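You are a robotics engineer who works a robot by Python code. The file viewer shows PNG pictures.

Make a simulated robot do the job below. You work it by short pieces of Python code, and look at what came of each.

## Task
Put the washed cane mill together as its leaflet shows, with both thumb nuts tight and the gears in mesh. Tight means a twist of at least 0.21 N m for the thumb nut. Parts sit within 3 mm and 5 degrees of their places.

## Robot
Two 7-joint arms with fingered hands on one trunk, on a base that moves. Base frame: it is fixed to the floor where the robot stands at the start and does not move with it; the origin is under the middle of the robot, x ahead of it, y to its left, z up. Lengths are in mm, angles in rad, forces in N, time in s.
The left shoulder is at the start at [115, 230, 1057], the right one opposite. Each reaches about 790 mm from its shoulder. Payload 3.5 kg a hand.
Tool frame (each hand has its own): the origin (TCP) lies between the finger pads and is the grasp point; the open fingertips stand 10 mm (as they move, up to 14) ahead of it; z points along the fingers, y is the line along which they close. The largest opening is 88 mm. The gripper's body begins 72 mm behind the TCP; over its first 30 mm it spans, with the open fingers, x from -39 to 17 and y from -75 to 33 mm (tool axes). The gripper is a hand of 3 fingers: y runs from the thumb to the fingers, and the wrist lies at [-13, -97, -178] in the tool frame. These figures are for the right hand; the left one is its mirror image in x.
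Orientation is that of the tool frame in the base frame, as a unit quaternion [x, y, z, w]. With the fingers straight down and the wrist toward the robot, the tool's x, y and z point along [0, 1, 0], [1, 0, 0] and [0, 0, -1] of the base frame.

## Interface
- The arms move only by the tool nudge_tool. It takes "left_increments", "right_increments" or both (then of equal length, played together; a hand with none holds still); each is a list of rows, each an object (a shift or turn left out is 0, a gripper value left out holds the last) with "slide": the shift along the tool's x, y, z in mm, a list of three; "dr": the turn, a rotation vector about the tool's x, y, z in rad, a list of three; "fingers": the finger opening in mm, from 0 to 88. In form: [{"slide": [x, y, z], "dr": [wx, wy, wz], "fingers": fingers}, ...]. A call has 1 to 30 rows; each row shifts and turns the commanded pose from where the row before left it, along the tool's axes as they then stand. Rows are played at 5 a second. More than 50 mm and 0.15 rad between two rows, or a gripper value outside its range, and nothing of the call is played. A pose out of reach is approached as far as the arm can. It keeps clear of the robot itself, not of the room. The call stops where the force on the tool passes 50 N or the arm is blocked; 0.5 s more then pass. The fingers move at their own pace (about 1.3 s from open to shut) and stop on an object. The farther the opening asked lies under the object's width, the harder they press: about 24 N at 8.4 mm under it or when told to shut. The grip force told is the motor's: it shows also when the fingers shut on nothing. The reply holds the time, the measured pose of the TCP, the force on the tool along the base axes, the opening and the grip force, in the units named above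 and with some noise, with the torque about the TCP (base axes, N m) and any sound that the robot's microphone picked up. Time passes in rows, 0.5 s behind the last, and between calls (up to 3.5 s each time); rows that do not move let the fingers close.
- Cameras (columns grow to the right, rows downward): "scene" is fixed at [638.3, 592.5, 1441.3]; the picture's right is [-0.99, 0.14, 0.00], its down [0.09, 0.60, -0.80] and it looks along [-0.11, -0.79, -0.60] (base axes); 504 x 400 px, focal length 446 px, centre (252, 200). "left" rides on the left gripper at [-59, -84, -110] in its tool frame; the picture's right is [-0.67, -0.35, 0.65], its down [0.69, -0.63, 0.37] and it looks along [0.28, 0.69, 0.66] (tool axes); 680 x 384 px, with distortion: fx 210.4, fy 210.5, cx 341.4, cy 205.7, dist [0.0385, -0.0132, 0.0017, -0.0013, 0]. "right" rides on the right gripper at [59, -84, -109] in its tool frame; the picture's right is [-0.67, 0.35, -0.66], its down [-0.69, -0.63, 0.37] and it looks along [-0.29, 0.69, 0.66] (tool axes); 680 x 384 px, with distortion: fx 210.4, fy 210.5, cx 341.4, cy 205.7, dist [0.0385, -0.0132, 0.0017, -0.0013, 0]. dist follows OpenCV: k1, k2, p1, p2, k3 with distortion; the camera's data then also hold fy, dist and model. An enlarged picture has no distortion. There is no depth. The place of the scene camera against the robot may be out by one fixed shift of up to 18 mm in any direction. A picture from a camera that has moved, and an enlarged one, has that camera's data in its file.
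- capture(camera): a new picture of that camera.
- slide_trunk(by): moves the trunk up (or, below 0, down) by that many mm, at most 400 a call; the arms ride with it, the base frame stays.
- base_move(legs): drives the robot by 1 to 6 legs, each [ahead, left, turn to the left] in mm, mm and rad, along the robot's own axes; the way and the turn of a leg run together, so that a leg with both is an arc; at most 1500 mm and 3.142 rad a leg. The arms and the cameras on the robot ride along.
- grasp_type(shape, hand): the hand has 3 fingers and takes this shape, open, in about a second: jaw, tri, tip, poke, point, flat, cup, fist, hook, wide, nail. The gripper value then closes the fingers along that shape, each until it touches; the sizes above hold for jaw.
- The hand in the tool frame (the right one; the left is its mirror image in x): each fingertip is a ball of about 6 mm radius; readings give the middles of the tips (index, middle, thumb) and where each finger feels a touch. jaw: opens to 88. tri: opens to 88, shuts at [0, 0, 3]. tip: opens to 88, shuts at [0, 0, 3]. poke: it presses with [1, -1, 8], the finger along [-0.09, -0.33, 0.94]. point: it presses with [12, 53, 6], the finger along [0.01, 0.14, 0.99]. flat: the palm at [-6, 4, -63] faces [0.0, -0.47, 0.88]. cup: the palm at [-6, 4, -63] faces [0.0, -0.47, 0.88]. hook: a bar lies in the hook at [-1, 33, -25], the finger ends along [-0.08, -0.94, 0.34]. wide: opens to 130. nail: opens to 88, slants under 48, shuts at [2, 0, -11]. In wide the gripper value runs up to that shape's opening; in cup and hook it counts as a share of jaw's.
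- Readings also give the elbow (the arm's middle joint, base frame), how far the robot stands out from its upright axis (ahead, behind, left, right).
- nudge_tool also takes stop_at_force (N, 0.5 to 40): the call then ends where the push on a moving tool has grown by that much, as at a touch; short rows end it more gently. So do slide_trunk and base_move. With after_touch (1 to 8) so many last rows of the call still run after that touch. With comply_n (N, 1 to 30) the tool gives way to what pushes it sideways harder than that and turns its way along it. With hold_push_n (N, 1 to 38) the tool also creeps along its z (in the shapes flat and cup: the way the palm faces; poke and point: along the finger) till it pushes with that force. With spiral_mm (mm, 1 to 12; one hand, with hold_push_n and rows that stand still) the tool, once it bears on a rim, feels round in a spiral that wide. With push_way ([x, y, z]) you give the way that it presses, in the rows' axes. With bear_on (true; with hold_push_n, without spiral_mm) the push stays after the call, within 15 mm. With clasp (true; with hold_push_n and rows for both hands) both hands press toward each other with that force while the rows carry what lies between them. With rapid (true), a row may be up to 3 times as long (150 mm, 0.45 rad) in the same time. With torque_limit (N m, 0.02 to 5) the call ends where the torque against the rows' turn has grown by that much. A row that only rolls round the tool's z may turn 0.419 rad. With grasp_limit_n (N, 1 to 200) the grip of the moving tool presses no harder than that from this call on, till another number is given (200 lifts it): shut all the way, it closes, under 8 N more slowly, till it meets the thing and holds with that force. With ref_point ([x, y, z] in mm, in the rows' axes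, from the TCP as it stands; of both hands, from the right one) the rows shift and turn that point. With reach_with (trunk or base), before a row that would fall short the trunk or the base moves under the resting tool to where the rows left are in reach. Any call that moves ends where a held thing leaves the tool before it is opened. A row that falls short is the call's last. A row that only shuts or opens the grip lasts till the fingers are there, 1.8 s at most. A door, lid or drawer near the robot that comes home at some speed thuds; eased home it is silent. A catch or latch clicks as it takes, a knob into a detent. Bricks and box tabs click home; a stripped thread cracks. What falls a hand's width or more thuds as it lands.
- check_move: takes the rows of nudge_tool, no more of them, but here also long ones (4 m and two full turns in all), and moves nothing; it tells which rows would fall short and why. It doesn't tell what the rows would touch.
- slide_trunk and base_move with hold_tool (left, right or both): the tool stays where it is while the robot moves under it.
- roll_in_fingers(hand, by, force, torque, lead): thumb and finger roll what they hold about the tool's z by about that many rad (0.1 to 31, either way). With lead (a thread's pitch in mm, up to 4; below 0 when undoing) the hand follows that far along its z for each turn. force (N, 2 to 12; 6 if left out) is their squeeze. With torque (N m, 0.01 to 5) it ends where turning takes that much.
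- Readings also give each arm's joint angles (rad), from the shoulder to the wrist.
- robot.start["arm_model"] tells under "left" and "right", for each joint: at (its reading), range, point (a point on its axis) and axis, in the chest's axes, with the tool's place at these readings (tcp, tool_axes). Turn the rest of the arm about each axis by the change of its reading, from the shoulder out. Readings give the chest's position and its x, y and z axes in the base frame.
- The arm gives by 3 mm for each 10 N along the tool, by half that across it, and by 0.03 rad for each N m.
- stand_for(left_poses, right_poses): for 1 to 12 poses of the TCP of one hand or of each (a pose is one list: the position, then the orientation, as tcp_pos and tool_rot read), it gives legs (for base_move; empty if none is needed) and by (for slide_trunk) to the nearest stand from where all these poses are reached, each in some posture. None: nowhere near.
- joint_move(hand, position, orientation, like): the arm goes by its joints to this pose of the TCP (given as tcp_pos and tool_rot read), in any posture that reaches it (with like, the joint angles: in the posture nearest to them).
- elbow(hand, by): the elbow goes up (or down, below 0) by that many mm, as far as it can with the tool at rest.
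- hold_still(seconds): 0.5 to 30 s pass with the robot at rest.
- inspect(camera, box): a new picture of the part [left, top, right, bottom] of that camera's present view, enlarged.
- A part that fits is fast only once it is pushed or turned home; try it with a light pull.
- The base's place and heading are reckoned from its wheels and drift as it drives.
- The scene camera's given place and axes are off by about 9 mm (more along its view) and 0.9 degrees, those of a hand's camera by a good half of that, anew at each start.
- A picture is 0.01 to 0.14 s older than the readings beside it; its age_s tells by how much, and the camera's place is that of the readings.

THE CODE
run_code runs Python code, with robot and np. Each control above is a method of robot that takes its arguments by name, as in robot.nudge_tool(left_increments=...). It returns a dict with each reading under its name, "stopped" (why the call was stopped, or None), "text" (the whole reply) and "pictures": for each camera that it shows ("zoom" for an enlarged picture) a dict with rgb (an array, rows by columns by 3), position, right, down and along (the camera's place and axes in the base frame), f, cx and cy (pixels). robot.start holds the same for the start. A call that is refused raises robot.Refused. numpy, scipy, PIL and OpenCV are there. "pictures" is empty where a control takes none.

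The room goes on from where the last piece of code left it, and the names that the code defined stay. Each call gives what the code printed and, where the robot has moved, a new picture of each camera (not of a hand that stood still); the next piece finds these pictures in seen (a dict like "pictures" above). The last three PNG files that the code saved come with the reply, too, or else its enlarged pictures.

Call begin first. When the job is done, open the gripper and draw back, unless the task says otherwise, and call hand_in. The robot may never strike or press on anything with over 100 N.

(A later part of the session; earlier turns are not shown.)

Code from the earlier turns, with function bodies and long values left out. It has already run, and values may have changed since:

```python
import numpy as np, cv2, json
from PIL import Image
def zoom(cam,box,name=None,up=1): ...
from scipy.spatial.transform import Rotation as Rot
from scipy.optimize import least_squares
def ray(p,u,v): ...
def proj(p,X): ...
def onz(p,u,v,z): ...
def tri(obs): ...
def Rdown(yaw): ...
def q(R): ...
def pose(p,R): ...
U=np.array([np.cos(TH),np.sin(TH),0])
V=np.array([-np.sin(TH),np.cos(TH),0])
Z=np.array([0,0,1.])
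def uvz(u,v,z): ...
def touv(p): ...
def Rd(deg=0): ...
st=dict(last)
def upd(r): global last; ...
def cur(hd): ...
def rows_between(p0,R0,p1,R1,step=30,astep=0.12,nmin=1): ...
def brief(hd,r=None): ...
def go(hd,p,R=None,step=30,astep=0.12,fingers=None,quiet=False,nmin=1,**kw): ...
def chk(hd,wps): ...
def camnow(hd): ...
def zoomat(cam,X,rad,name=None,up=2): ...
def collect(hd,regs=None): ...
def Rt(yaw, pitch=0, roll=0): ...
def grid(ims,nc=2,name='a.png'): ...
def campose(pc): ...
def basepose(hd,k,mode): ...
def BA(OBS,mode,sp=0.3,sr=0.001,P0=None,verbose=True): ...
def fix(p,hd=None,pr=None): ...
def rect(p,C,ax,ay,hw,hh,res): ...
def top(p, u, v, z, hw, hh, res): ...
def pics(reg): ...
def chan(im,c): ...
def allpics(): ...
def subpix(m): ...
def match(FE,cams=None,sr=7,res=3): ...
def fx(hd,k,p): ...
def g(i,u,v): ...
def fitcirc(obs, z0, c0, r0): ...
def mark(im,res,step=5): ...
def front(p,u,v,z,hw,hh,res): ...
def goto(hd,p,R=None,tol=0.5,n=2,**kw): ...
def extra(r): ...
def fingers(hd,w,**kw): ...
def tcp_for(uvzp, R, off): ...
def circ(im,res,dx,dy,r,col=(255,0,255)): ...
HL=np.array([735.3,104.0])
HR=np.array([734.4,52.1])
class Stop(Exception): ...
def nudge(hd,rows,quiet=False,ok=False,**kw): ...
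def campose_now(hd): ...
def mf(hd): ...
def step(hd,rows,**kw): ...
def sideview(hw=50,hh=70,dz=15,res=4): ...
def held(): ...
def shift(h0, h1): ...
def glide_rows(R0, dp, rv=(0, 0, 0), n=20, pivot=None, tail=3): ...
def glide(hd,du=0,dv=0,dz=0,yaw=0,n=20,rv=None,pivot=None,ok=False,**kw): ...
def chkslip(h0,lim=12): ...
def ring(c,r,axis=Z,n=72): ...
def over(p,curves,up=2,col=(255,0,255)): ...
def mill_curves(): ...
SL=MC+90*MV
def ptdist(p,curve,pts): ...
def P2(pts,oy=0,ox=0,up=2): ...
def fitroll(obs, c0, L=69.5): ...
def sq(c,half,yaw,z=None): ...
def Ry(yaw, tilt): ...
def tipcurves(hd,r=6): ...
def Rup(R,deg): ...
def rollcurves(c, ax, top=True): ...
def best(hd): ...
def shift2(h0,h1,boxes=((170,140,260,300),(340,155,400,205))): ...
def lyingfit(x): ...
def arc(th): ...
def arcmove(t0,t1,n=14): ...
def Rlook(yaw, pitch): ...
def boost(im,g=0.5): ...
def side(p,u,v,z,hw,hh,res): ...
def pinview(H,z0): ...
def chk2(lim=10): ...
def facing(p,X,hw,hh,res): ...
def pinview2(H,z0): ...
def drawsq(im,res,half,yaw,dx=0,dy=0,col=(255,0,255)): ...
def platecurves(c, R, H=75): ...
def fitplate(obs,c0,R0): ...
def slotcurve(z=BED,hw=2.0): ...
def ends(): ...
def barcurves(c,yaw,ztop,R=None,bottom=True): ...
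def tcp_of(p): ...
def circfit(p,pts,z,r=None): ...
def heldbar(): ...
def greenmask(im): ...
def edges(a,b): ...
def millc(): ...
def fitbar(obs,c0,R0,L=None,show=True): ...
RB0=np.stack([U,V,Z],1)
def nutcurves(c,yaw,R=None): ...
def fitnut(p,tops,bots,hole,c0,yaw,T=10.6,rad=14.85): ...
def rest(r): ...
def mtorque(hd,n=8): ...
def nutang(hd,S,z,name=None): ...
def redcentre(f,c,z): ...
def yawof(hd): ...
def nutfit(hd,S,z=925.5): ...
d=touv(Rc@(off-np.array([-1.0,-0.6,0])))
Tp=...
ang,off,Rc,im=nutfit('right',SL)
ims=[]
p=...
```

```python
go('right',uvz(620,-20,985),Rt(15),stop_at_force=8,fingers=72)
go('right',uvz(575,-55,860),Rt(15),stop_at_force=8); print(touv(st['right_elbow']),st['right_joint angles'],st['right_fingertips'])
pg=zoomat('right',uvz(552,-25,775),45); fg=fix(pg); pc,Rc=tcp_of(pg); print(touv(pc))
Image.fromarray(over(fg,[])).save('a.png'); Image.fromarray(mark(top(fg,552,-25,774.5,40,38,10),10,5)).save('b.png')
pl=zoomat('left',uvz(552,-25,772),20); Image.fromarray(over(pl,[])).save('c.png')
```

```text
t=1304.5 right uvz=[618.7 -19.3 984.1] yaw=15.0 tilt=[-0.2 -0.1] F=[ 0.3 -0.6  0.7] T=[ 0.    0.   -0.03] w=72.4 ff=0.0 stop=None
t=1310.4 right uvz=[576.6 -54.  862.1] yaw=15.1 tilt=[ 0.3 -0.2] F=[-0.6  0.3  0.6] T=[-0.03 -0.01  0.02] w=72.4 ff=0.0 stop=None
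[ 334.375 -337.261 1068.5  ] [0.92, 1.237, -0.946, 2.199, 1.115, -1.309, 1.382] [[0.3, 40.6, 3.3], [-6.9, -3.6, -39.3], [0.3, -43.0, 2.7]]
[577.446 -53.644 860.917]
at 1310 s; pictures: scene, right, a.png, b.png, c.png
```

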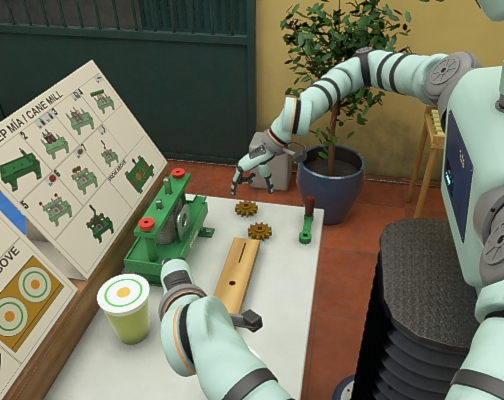

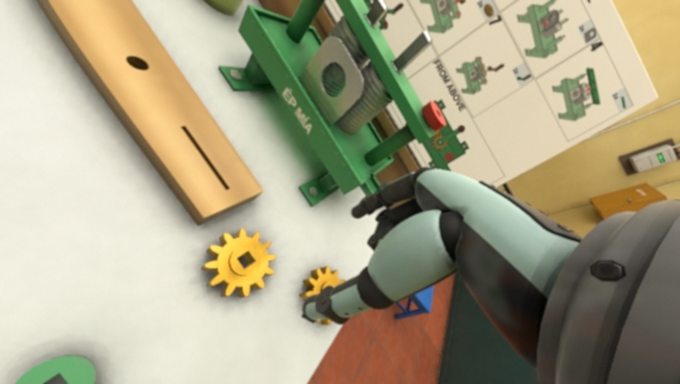

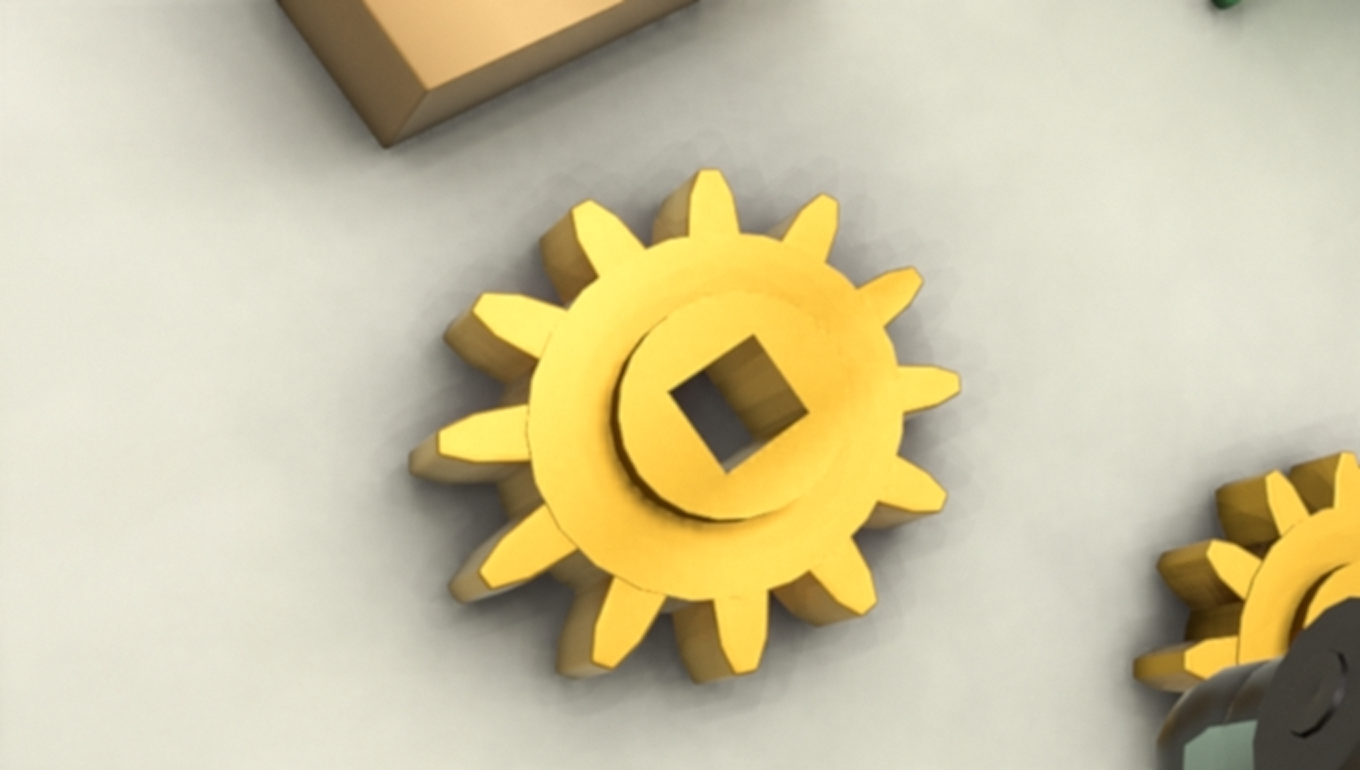

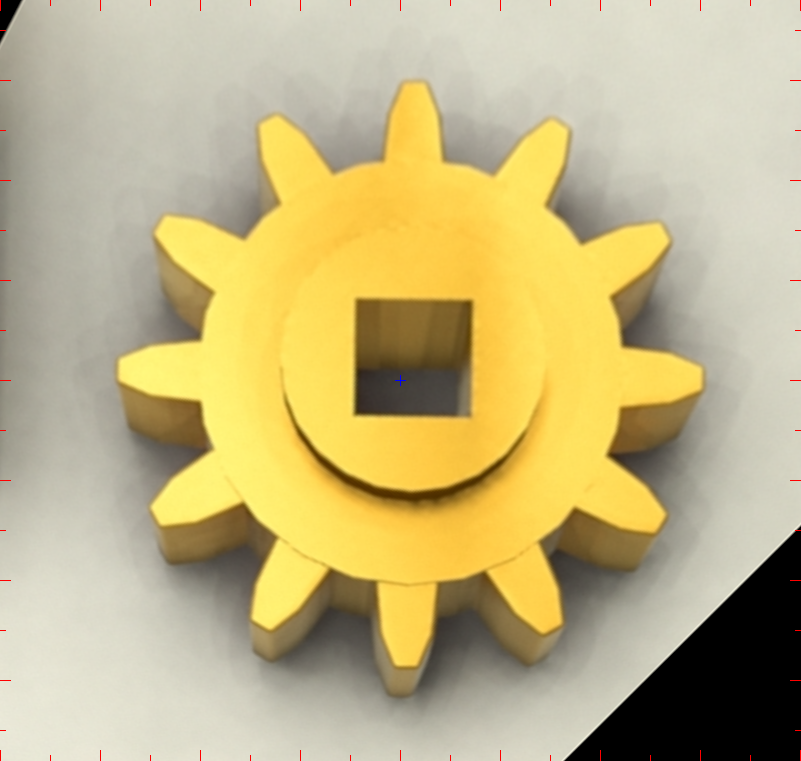

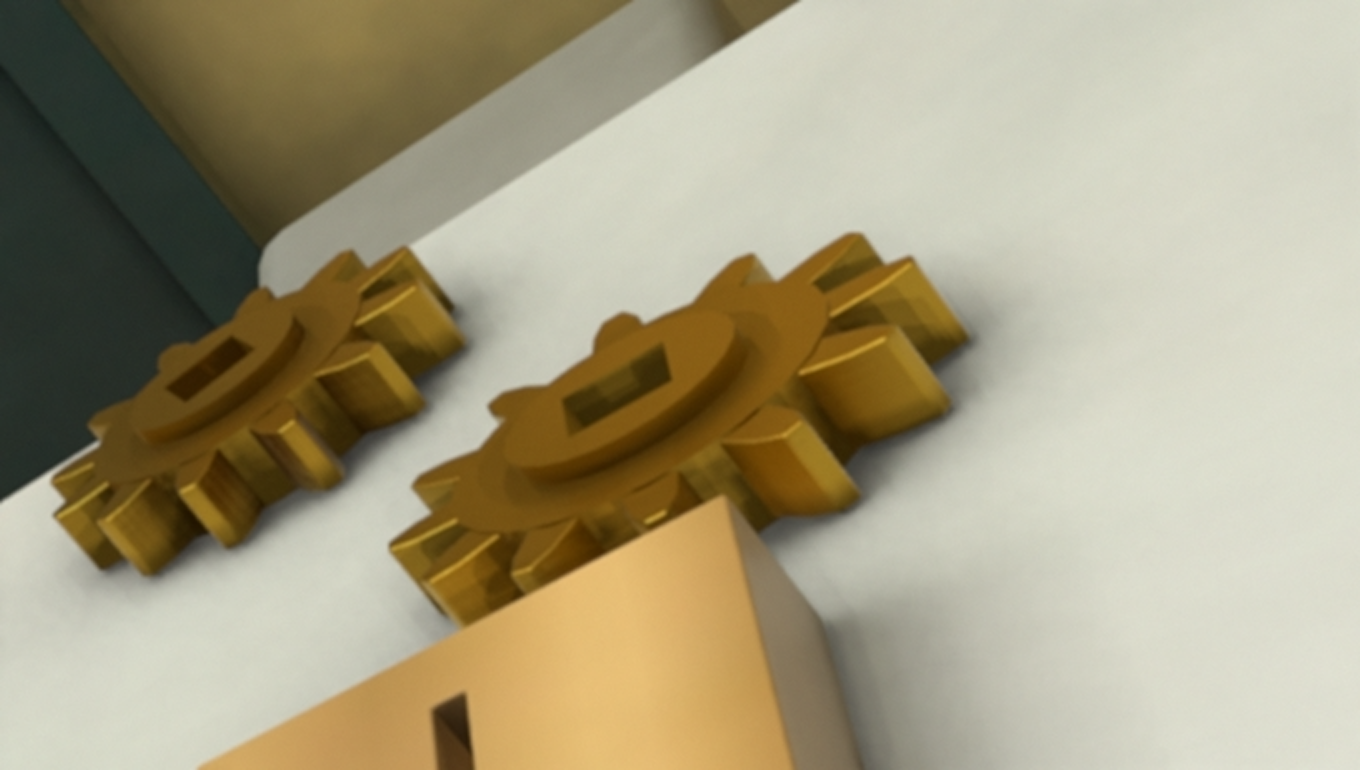

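```python
def gearcurves(c,yaw,R=None):   # c: centre of the teeth's top face
    R=np.stack([U,V,Z],1) if R is None else R; e1,e2,n=R.T; pts=[]
    for k in range(12):
        a=np.radians(yaw+30*k); d=np.cos(a)*e1+np.sin(a)*e2; t=-np.sin(a)*e1+np.cos(a)*e2
        for r_,w in((20.9,-2.9),(26,-2.4),(29.6,-1.1),(29.6,1.1),(26,2.4),(20.9,2.9)): pts.append(c+r_*d+w*t)
    a=np.radians(yaw); d=np.cos(a)*e1+np.sin(a)*e2; t=-np.sin(a)*e1+np.cos(a)*e2
    return [np.array(pts+pts[:1]),ring(c+3*n,13,n),np.array([c+3*n+5.8*(i*d+j*t) for i,j in((1,1),(1,-1),(-1,-1),(-1,1),(1,1))])]
GA=np.array([553.6,-26.3]); p0=touv(pc)
glide('right',GA[0]-p0[0]+0.7,GA[1]-p0[1]+1.1,0,yaw=-0.9,n=8)
step('right',[{'fingers':66},{}])
glide('right',0,0,795-p0[2],n=12,stop_at_force=4); brief('right'); print(touv(st['right_elbow']),st['right_fingertips'])
pg=zoomat('right',uvz(*GA,778),45); fg=fix(pg); pc,Rc=tcp_of(pg); print(touv(pc))
Image.fromarray(over(fg,gearcurves(uvz(*GA,772.5),-0.8)+[ring(pc+Rc@np.array(t),6,fg['along']) for t in st['right_fingertips']])).save('a.png')
Image.fromarray(mark(top(fg,*touv(pc)[:2],772.5,40,38,10),10,5)).save('b.png')
```

```text
t=1312.6 uvz=[553.6 -27.  861. ] mF=[0.283 0.318 0.11 ] T=[ 0.01 -0.01  0.02] w=72.4 ff=0.1  
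t=1314.0 uvz=[553.6 -27.1 861. ] mF=[-0.051  0.025 -0.01 ] T=[-0.03  0.01 -0.02] w=66.0 ff=0.0  
t=1318.0 uvz=[555.2 -26.6 794.4] mF=[ 0.033  0.244 -0.61 ] T=[ 0.02  0.03 -0.02] w=66.4 ff=0.0  
t=1318.0 right uvz=[555.2 -26.6 794.4] yaw=14.3 tilt=[0.1 0.2] F=[ 0.6  0.  -0.4] T=[ 0.02  0.03 -0.02] w=66.4 ff=0.0 stop=None
[ 336.548 -320.677 1016.4  ] [[0.9, 37.7, 2.6], [-6.9, -3.6, -39.3], [0.0, -39.7, 3.4]]
[555.072 -26.403 794.572]
at 1318 s; pictures: scene, right, a.png, b.png
```

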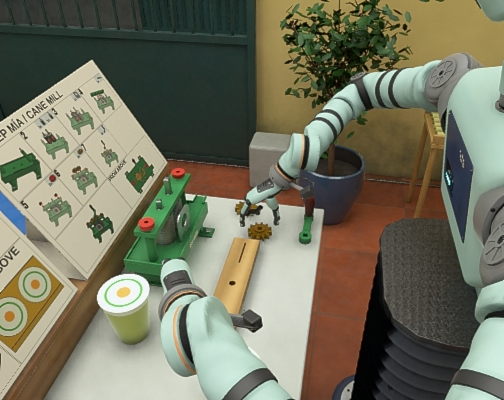

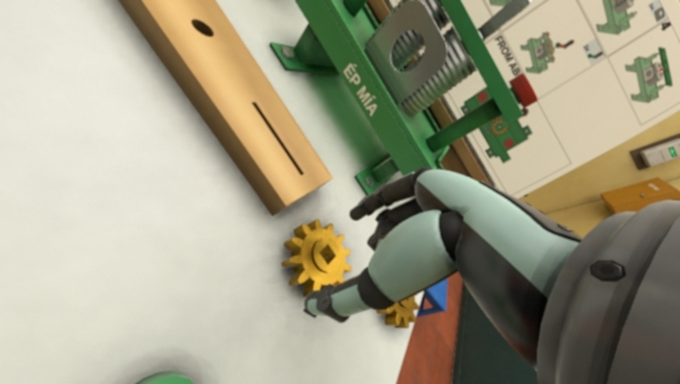

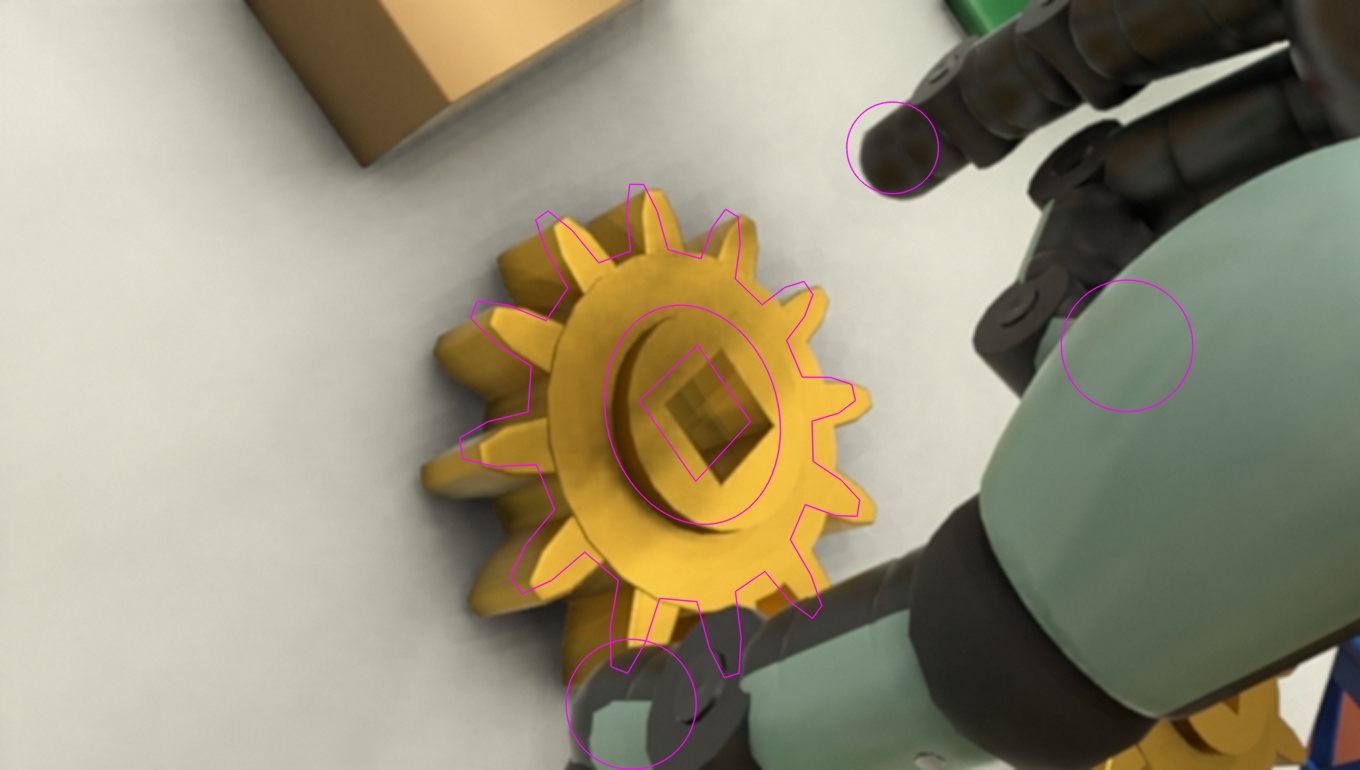

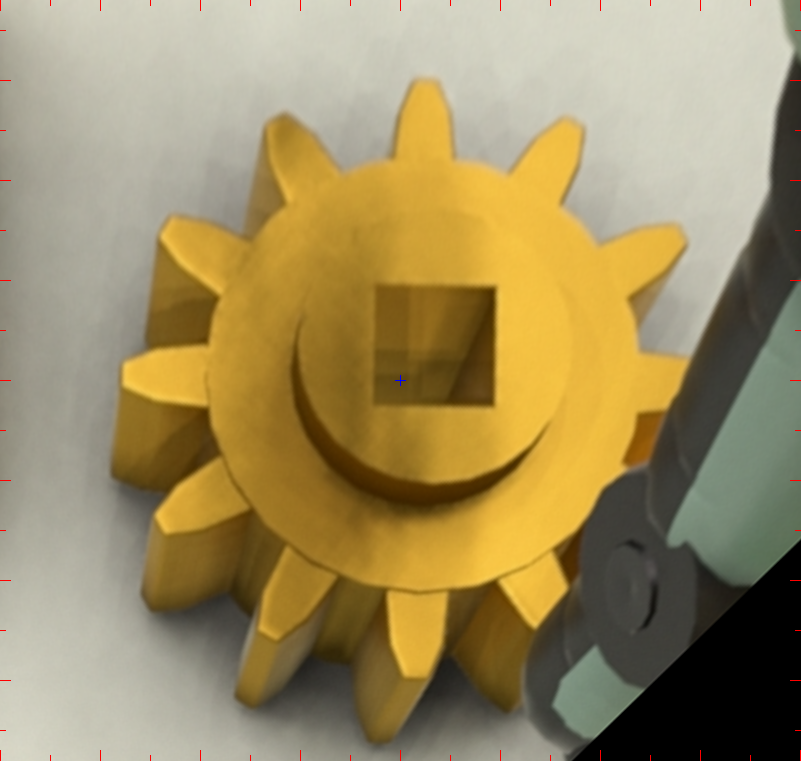

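```python
def intool(p,px,xt):
    pc,Rc=tcp_of(p); o,d=ray(fix(p),*P2([px])[0]); o=Rc.T@(o-pc); d=Rc.T@d; return (o+d*(xt-o[0])/d[0]).round(1)
print('DIP',intool(pg,(1020,305),-1),'PIP',intool(pg,(1080,152),-1), 'DIP low edge',intool(pg,(975,345),-1))
glide('right',-2.0,0.3,-21,n=12,stop_at_force=3)
r=step('right',[{'fingers':0},{},{},{},{}],grasp_limit_n=14); print(st['right_fingertips'],st['right_touch'])
glide('right',0,0,15,n=10)
pg=zoomat('right',cur('right')[0],42); fg=fix(pg); pc,Rc=tcp_of(pg); print(touv(pc))
Image.fromarray(over(fg,[])).save('a.png')
Image.fromarray(mark(top(fg,*touv(pc)[:2],pc[2]+3,40,38,10),10,5)).save('b.png')
```

```text
DIP [ -1.   -0.6 -30.3] PIP [ -1.   21.2 -31.7] DIP low edge [ -1.   -4.2 -25.8]
t=1321.2 uvz=[551.5 -26.2 773.1] mF=[-0.088 -0.083 -0.08 ] T=[-0.01  0.02 -0.02] w=66.4 ff=0.1  
t=1323.8 uvz=[551.5 -26.1 773.1] mF=[ 0.007 -0.082  0.12 ] T=[ 0.   -0.01 -0.05] w=38.1 ff=14.1  
[[0.5, 25.2, 2.9], [-6.8, -3.5, -47.4], [-0.8, -25.7, 3.0]] [[0.7, 23.4, 4.5], None, [0.5, -24.8, 2.8]]
t=1326.5 uvz=[551.  -26.3 787.6] mF=[ 0.111  0.017 -2.16 ] T=[-0.01 -0.    0.03] w=37.3 ff=14.1  
[552.018 -26.066 786.709]
at 1327 s; pictures: scene, right, a.png, b.png
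```

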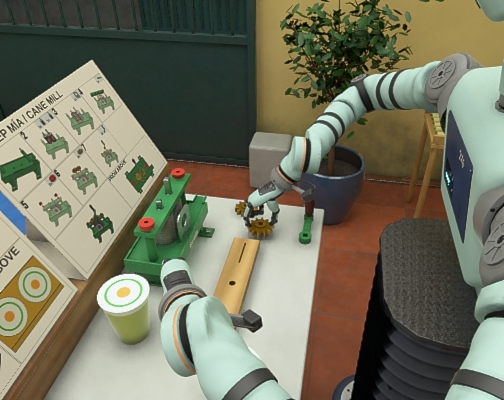

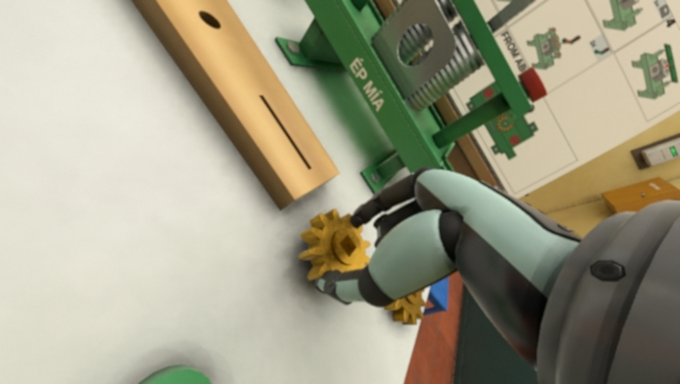

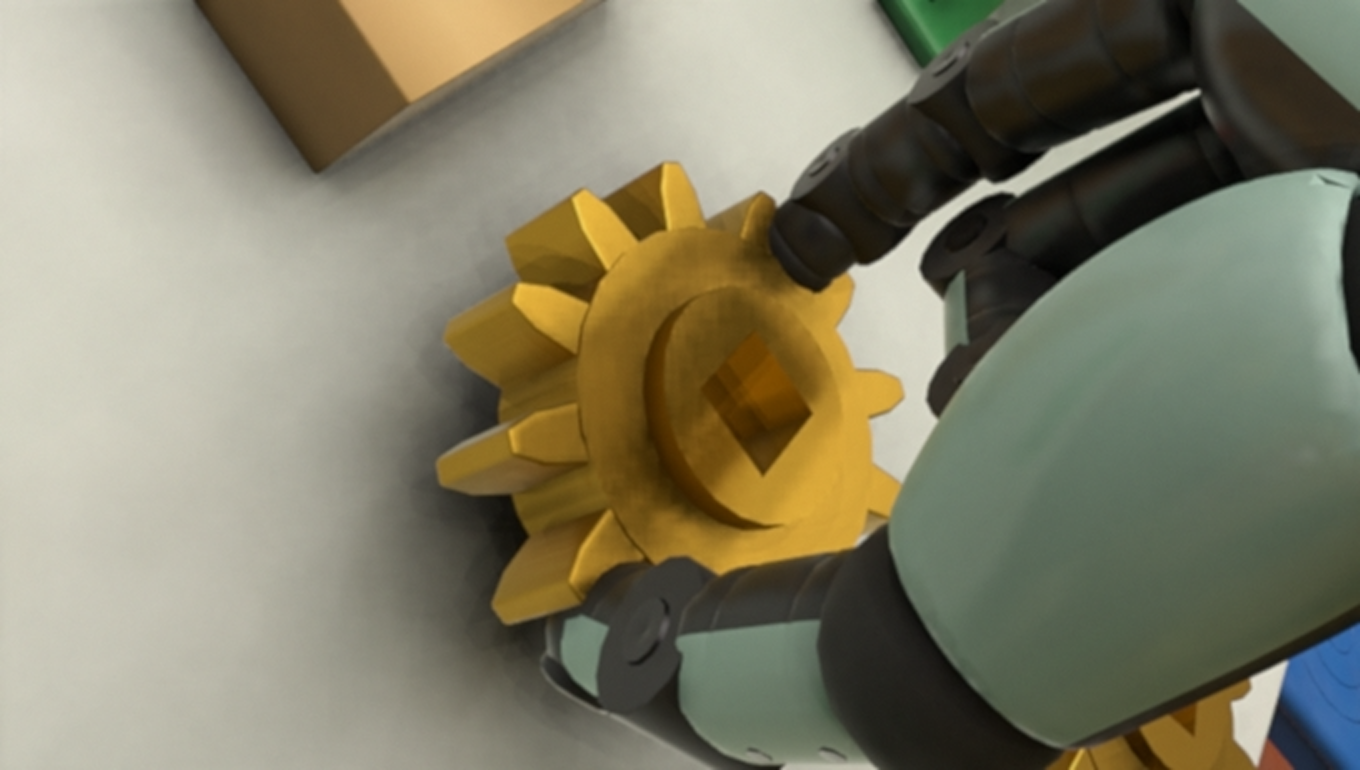

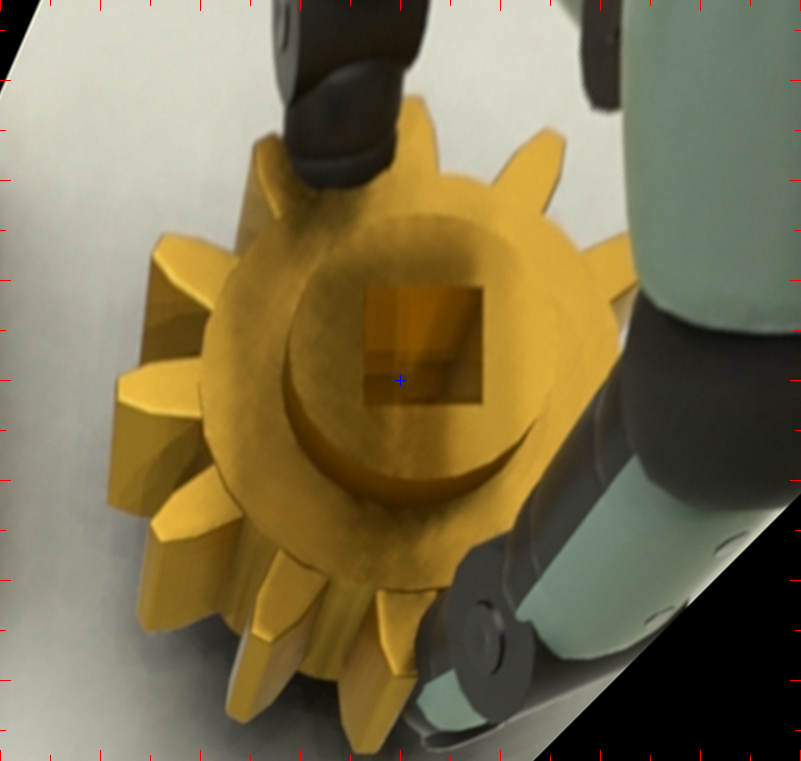

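```python
def fitpts(obs,c0,R0,extra=0):
    def un(x): return c0+x[:3],Rot.from_rotvec(x[3:6]/100).as_matrix()@R0
    def f(x):
        c,R=un(x); r=[]
        for p,m,px in obs: r+=list(proj(p,c+R@np.array(m,float))[0]-P2([px])[0])
        return r
    s_=least_squares(f,np.zeros(6),loss='soft_l1'); c,R=un(s_.x)
    print('c',touv(c).round(2),'yaw',np.degrees(np.arctan2(touv(R[:,0])[1],touv(R[:,0])[0])).round(2),'normal',touv(R[:,2]).round(3),'res',np.round(s_.fun,1)); return c,R
def tooth(a,z=0,r=29): return (r*np.cos(np.radians(a)),r*np.sin(np.radians(a)),z)
obs=[(fg,tooth(a),q) for a,q in((30,(763,195)),(60,(672,164)),(90,(577,193)),(120,(517,294)),(150,(514,440)),(180,(578,587)),(-30,(902,390)))]
obs+=[(fg,tooth(a,-14),q) for a,q in((90,(508,241)),(120,(447,335)),(150,(440,474)),(180,(503,612)))]
obs+=[(fg,(i*5.72,j*5.72,4),q) for (i,j),q in(((1,1),(755,331)),((1,-1),(812,413)),((-1,-1),(764,475)),((-1,1),(703,388)))]
c,R=fitpts(obs,pc+3*Z,RB0); GT=Rc.T@(c-pc); GR=Rc.T@R; print('in tool',GT.round(2))
glide('right',0,0,90,n=14)
glide('right',110,75,105,n=22); 
glide('right',735.3-touv(cur('right')[0])[0],53.3-touv(cur('right')[0])[1],0,n=16,stop_at_force=5); brief('right')
```

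```text
c [552.61 -27.29 788.76] yaw -0.49 normal [0.008 0.032 0.999] res [ 2.3  1.3 -0.4  0.6  1.   1.1  0.3 -0.6  0.3 -0.1  1.   0.4  0.1 -1.4  0.4 -0.3 -0.4 -0.  -0.2  0.2 -1.6  0.5 -0.8 -0.9  0.4 -0.5 -0.4 -0.  -1.5 -0.3]
in tool [-1.31  0.27 -2.06]
t=1330.0 uvz=[552.2 -25.7 877. ] mF=[ 0.077 -0.227 -2.49 ] T=[-0.02 -0.01 -0.02] w=36.7 ff=14.1  
t=1335.1 uvz=[661.7  49.8 984.1] mF=[ 0.168 -0.122 -1.8  ] T=[0.   0.   0.02] w=36.4 ff=13.9  
t=1339.7 uvz=[736.9  52.2 983.9] mF=[-0.181  0.065 -2.19 ] T=[0.   0.   0.01] w=36.3 ff=14.5  
t=1339.7 right uvz=[736.9  52.2 983.9] yaw=14.0 tilt=[0.5 0.1] F=[ 0.7 -0.4 -2.9] T=[0.   0.   0.01] w=36.3 ff=14.5 stop=None
at 1340 s; pictures: scene, right
```

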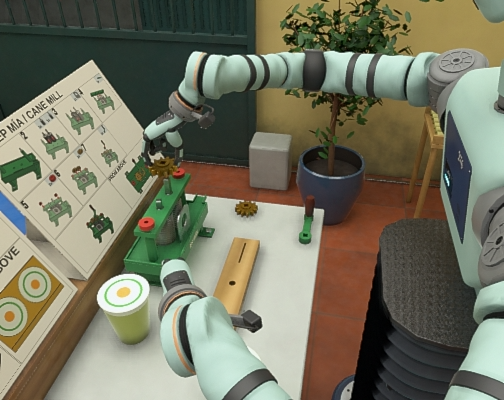

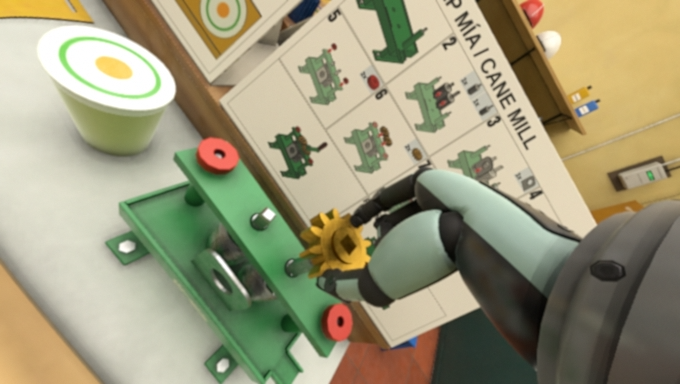

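```python
go('left',uvz(655,252,902),Rlook(-48,30),stop_at_force=6)
pg=zoomat('right',uvz(735,70,960),55); fg=fix(pg); pc,Rc=tcp_of(pg); print(touv(pc))
pl=zoomat('left',uvz(735,60,958),42); fl=fix(pl)
def gearc(pc,Rc,GT,GR):
    c=pc+Rc@GT; R=Rc@GR; cs=gearcurves(c,0,R); cs[1]=cs[1]+R[:,2]; cs[2]=cs[2]+R[:,2]
    return cs+[ring(c-14*R[:,2],29,R[:,2])]
sh=[sq(uvz(*HL,933.2),3.9,15.5),sq(uvz(*HR,952),3.9,0),ring(uvz(*HL,913),8.5),ring(uvz(*HR,913),8.5)]
Image.fromarray(over(fg,gearc(pc,Rc,GT,GR)+sh)).save('a.png'); Image.fromarray(over(fl,gearc(pc,Rc,GT,GR)[1:]+sh)).save('b.png')
print(touv(pc+Rc@GT),touv((Rc@GR)[:,2]))
```

```text
t=1343.9 left uvz=[656.9 251.1 903.9] yaw=-47.7 tilt=[ 19.1 -21.4] F=[ 0.8 -0.6  1. ] T=[-0.    0.04  0.01] w=19.6 ff=0.1 stop=None
   > right_touch: [[-0.2, 23.9, 3.2], -, [-0.2, -22.4, 2.1]]
[736.336  53.364 984.452]
[736.906  52.143 986.509] [0.004 0.032 0.999]
at 1344 s; pictures: scene, left, a.png, b.png
```

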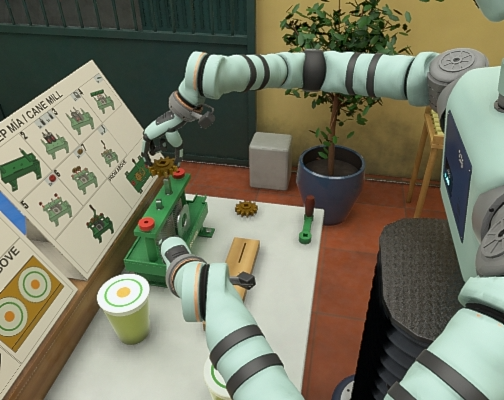

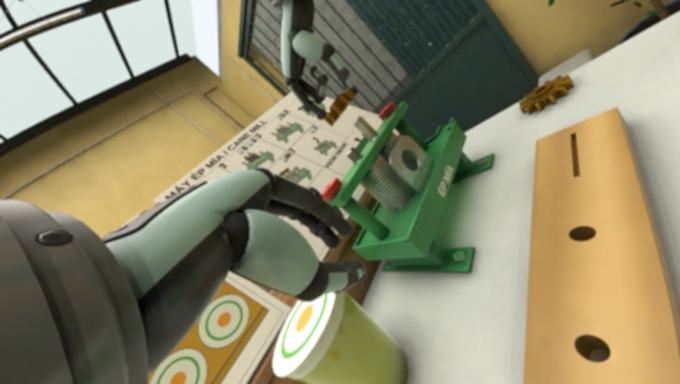

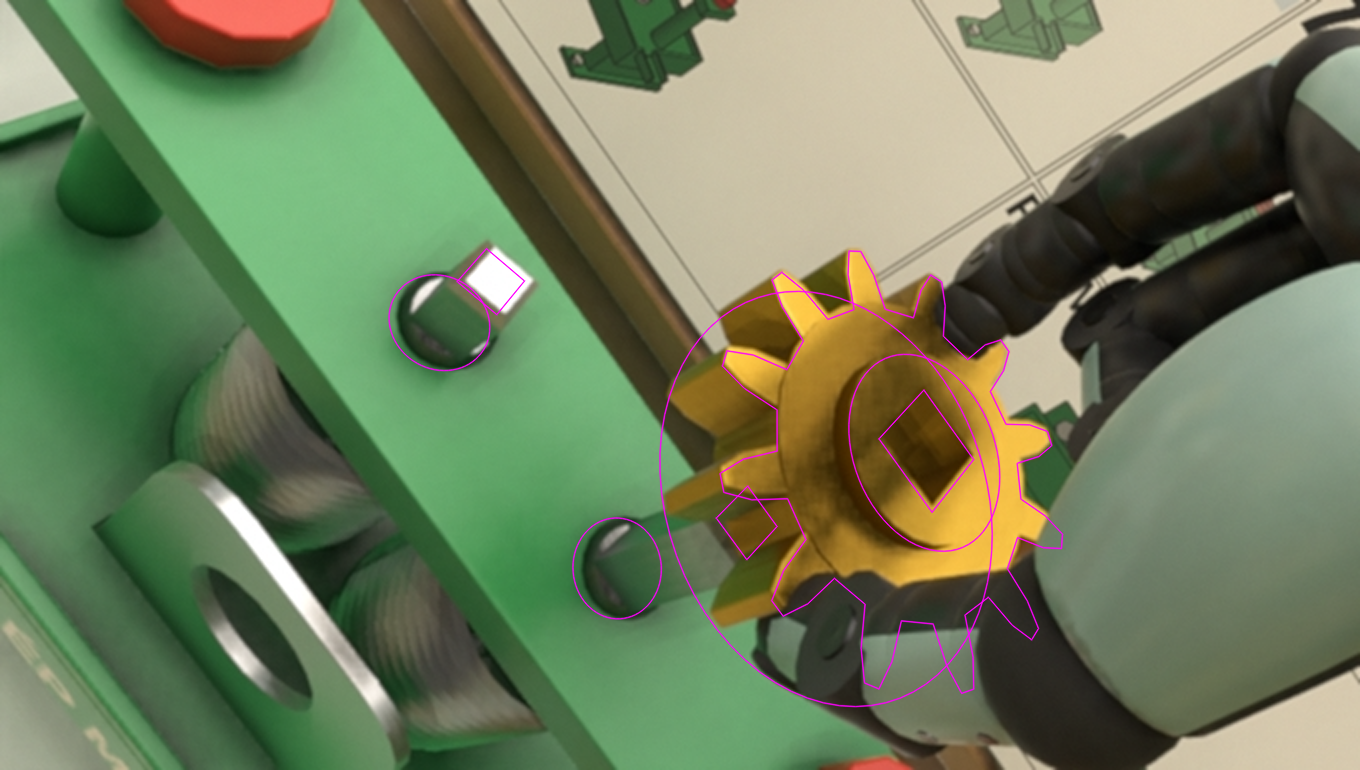

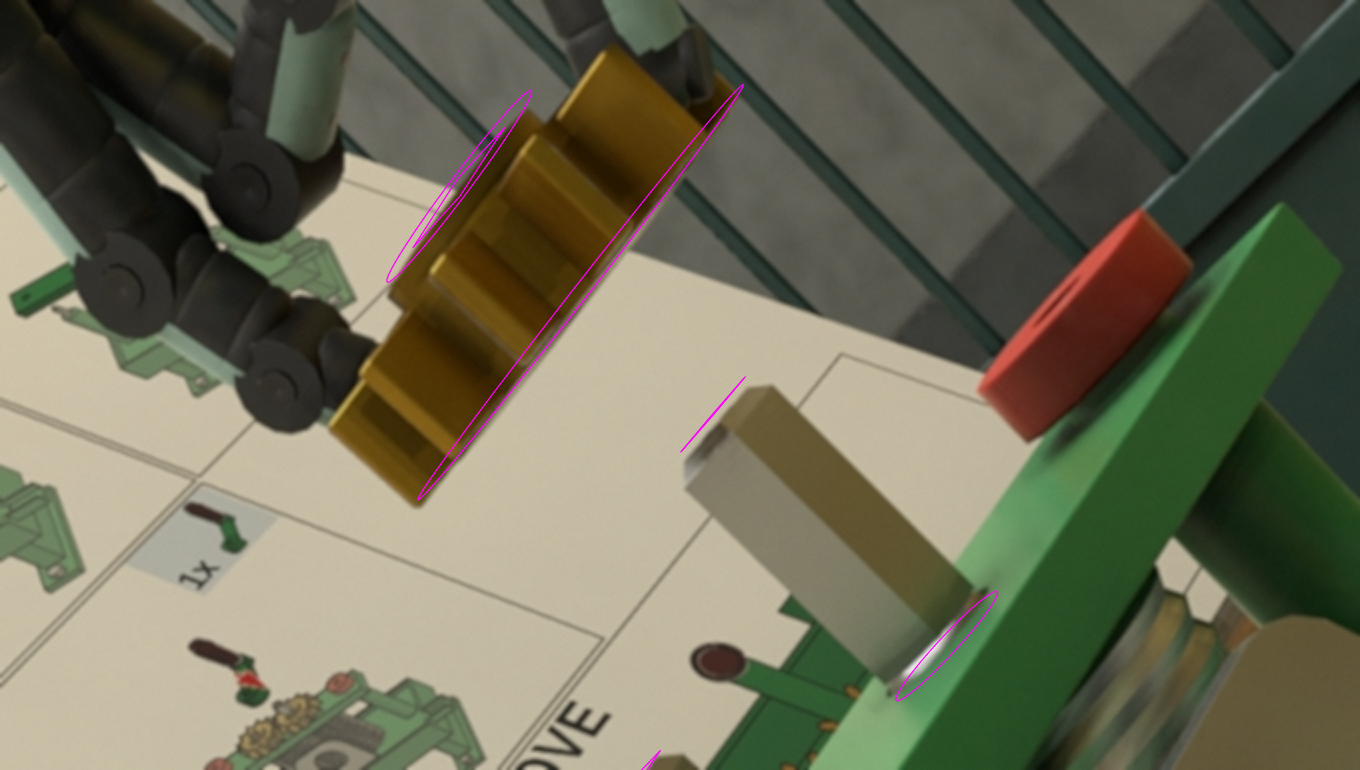

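```python
o1=touv(onz(fg,*P2([(498,281)])[0],933.2))[:2]-HL; o2=touv(onz(fg,*P2([(627,567)])[0],913))[:2]-HR; o3=touv(onz(fg,*P2([(447,320)])[0],913))[:2]-HL
print(o1,o2,o3)
c=pc+Rc@GT; R=Rc@GR; cb=c-14*R[:,2]
d=np.array(HR)+o1-touv(cb)[:2]; print(d,'lateral',d@[-0.78,-0.63])
lat=np.array([-0.78,-0.63]); d=d+0.5*(1.5-d@lat)*lat; print(d)
n=touv(R[:,2]); gy=np.degrees(np.arctan2(touv(R[:,0])[1],touv(R[:,0])[0])); print(gy)
glide('right',d[0],d[1],-17,rv=n[1]*U-n[0]*V+np.radians(0-gy)*Z,pivot=Rc.T@(cb-pc),n=12,stop_at_force=3)
pg=zoomat('right',uvz(735,70,950),55); fg=fix(pg); pc,Rc=tcp_of(pg); print(touv(pc))
pl=zoomat('left',uvz(735,55,955),36); fl=fix(pl)
Image.fromarray(over(fg,gearc(pc,Rc,GT,GR)+sh)).save('a.png'); Image.fromarray(over(fl,[])).save('b.png')
print(touv(pc+Rc@GT),touv((Rc@GR)[:,2]))
```

```text
[ 0.968 -0.593] [ 1.365 -1.13 ] [ 1.133 -0.369]
[-1.488 -0.186] lateral 1.2781565302346451
[-1.575 -0.256]
-0.8884933926042509
t=1347.0 uvz=[733.8  50.9 966.4] mF=[-0.027 -0.168 -2.41 ] T=[ 0.01 -0.01  0.02] w=36.2 ff=14.1  
[735.399  52.404 966.367]
[735.986  51.136 968.391] [0.002 0.005 1.   ]
at 1347 s; pictures: scene, right, a.png, b.png
```

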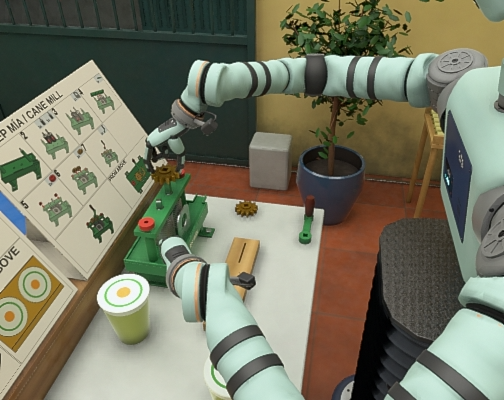

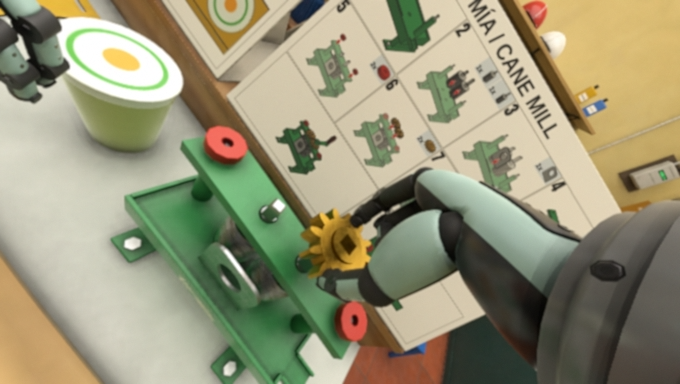

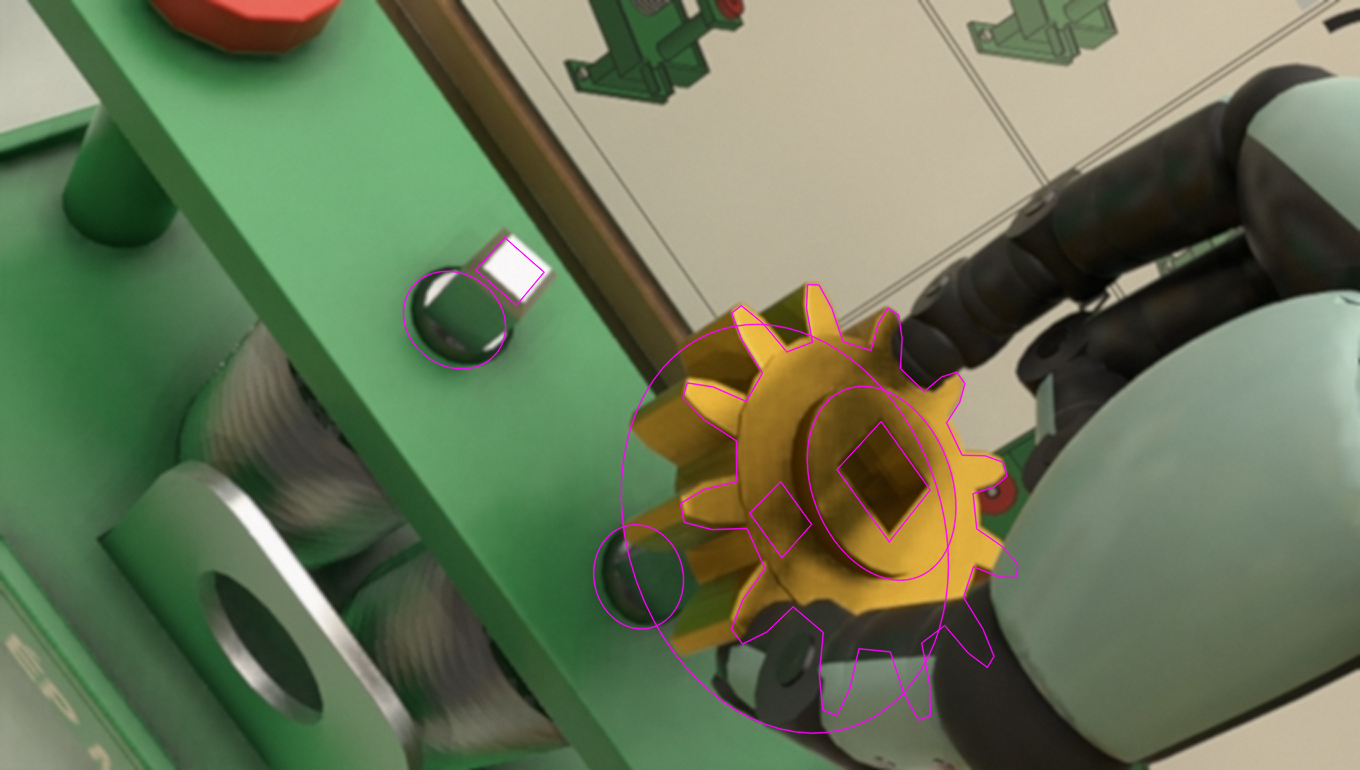

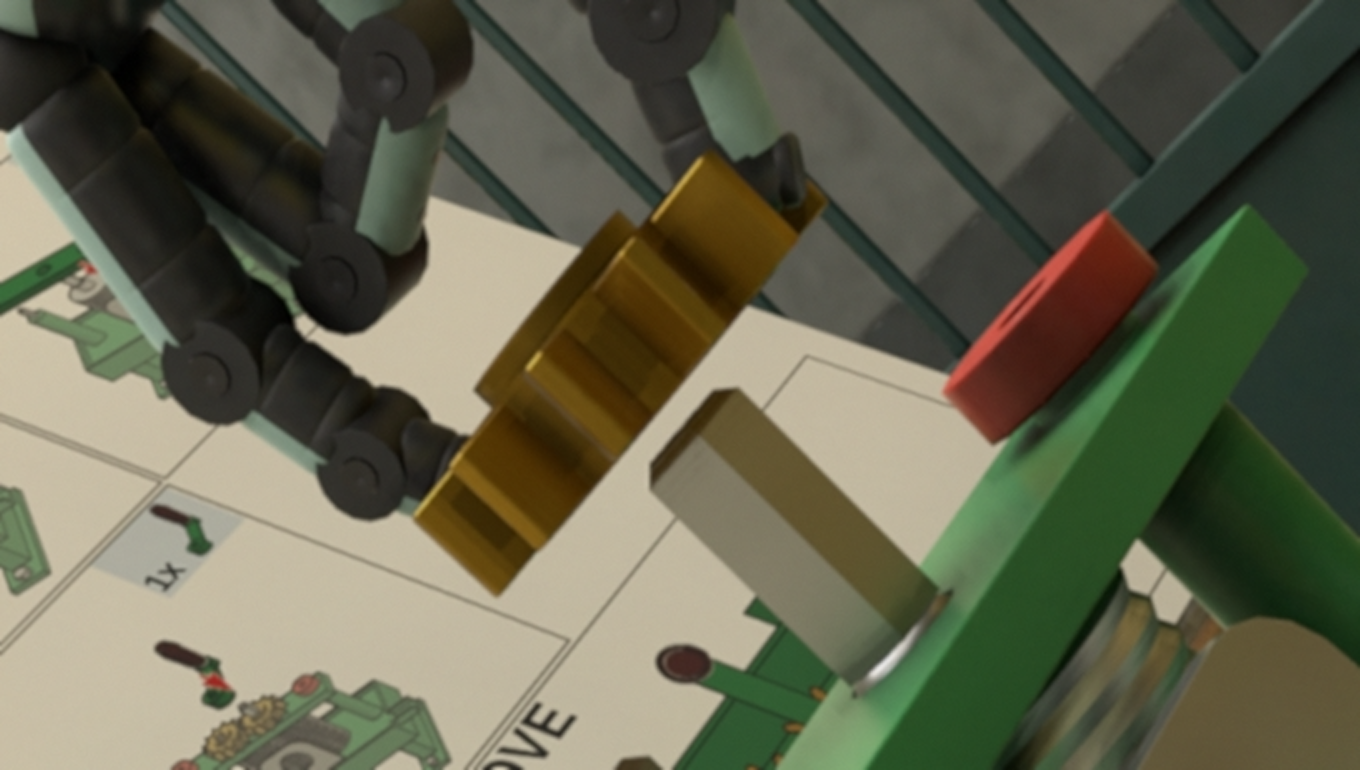

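```python
glide('right',1.0,0,-1,n=3)
r=step('right',[{'slide':[0,0,0.6]}]*22+[{}]*3,stop_at_force=3)
r=upd(robot.hold_still(seconds=0.5)); print(mf('right'),touv(st['right_torque']))
pl=zoomat('left',uvz(735,55,950),36); Image.fromarray(over(pl,[])).save('b.png')
pg=zoomat('right',cur('right')[0],42); fg=fix(pg); pc,Rc=tcp_of(pg); Image.fromarray(over(fg,gearc(pc,Rc,GT,GR)[:1])).save('a.png')
```

```text
t=1348.3 uvz=[735.1  50.7 964.9] mF=[-0.4    0.307 -2.18 ] T=[0.04 0.   0.02] w=36.2 ff=14.1  
t=1350.9 uvz=[734.1  51.3 960.9] mF=None T=[0.03 0.04 0.01] w=36.0 ff=13.8 stopped in row 10 (right hand): the force on the tool changed by as much as was asked; the commanded pose now lies on the row's line, as far along as the tool got 
[-1.711 -0.001 -0.7  ] [0.022 0.029 0.04 ]
at 1351 s; pictures: scene, right, b.png, a.png
```

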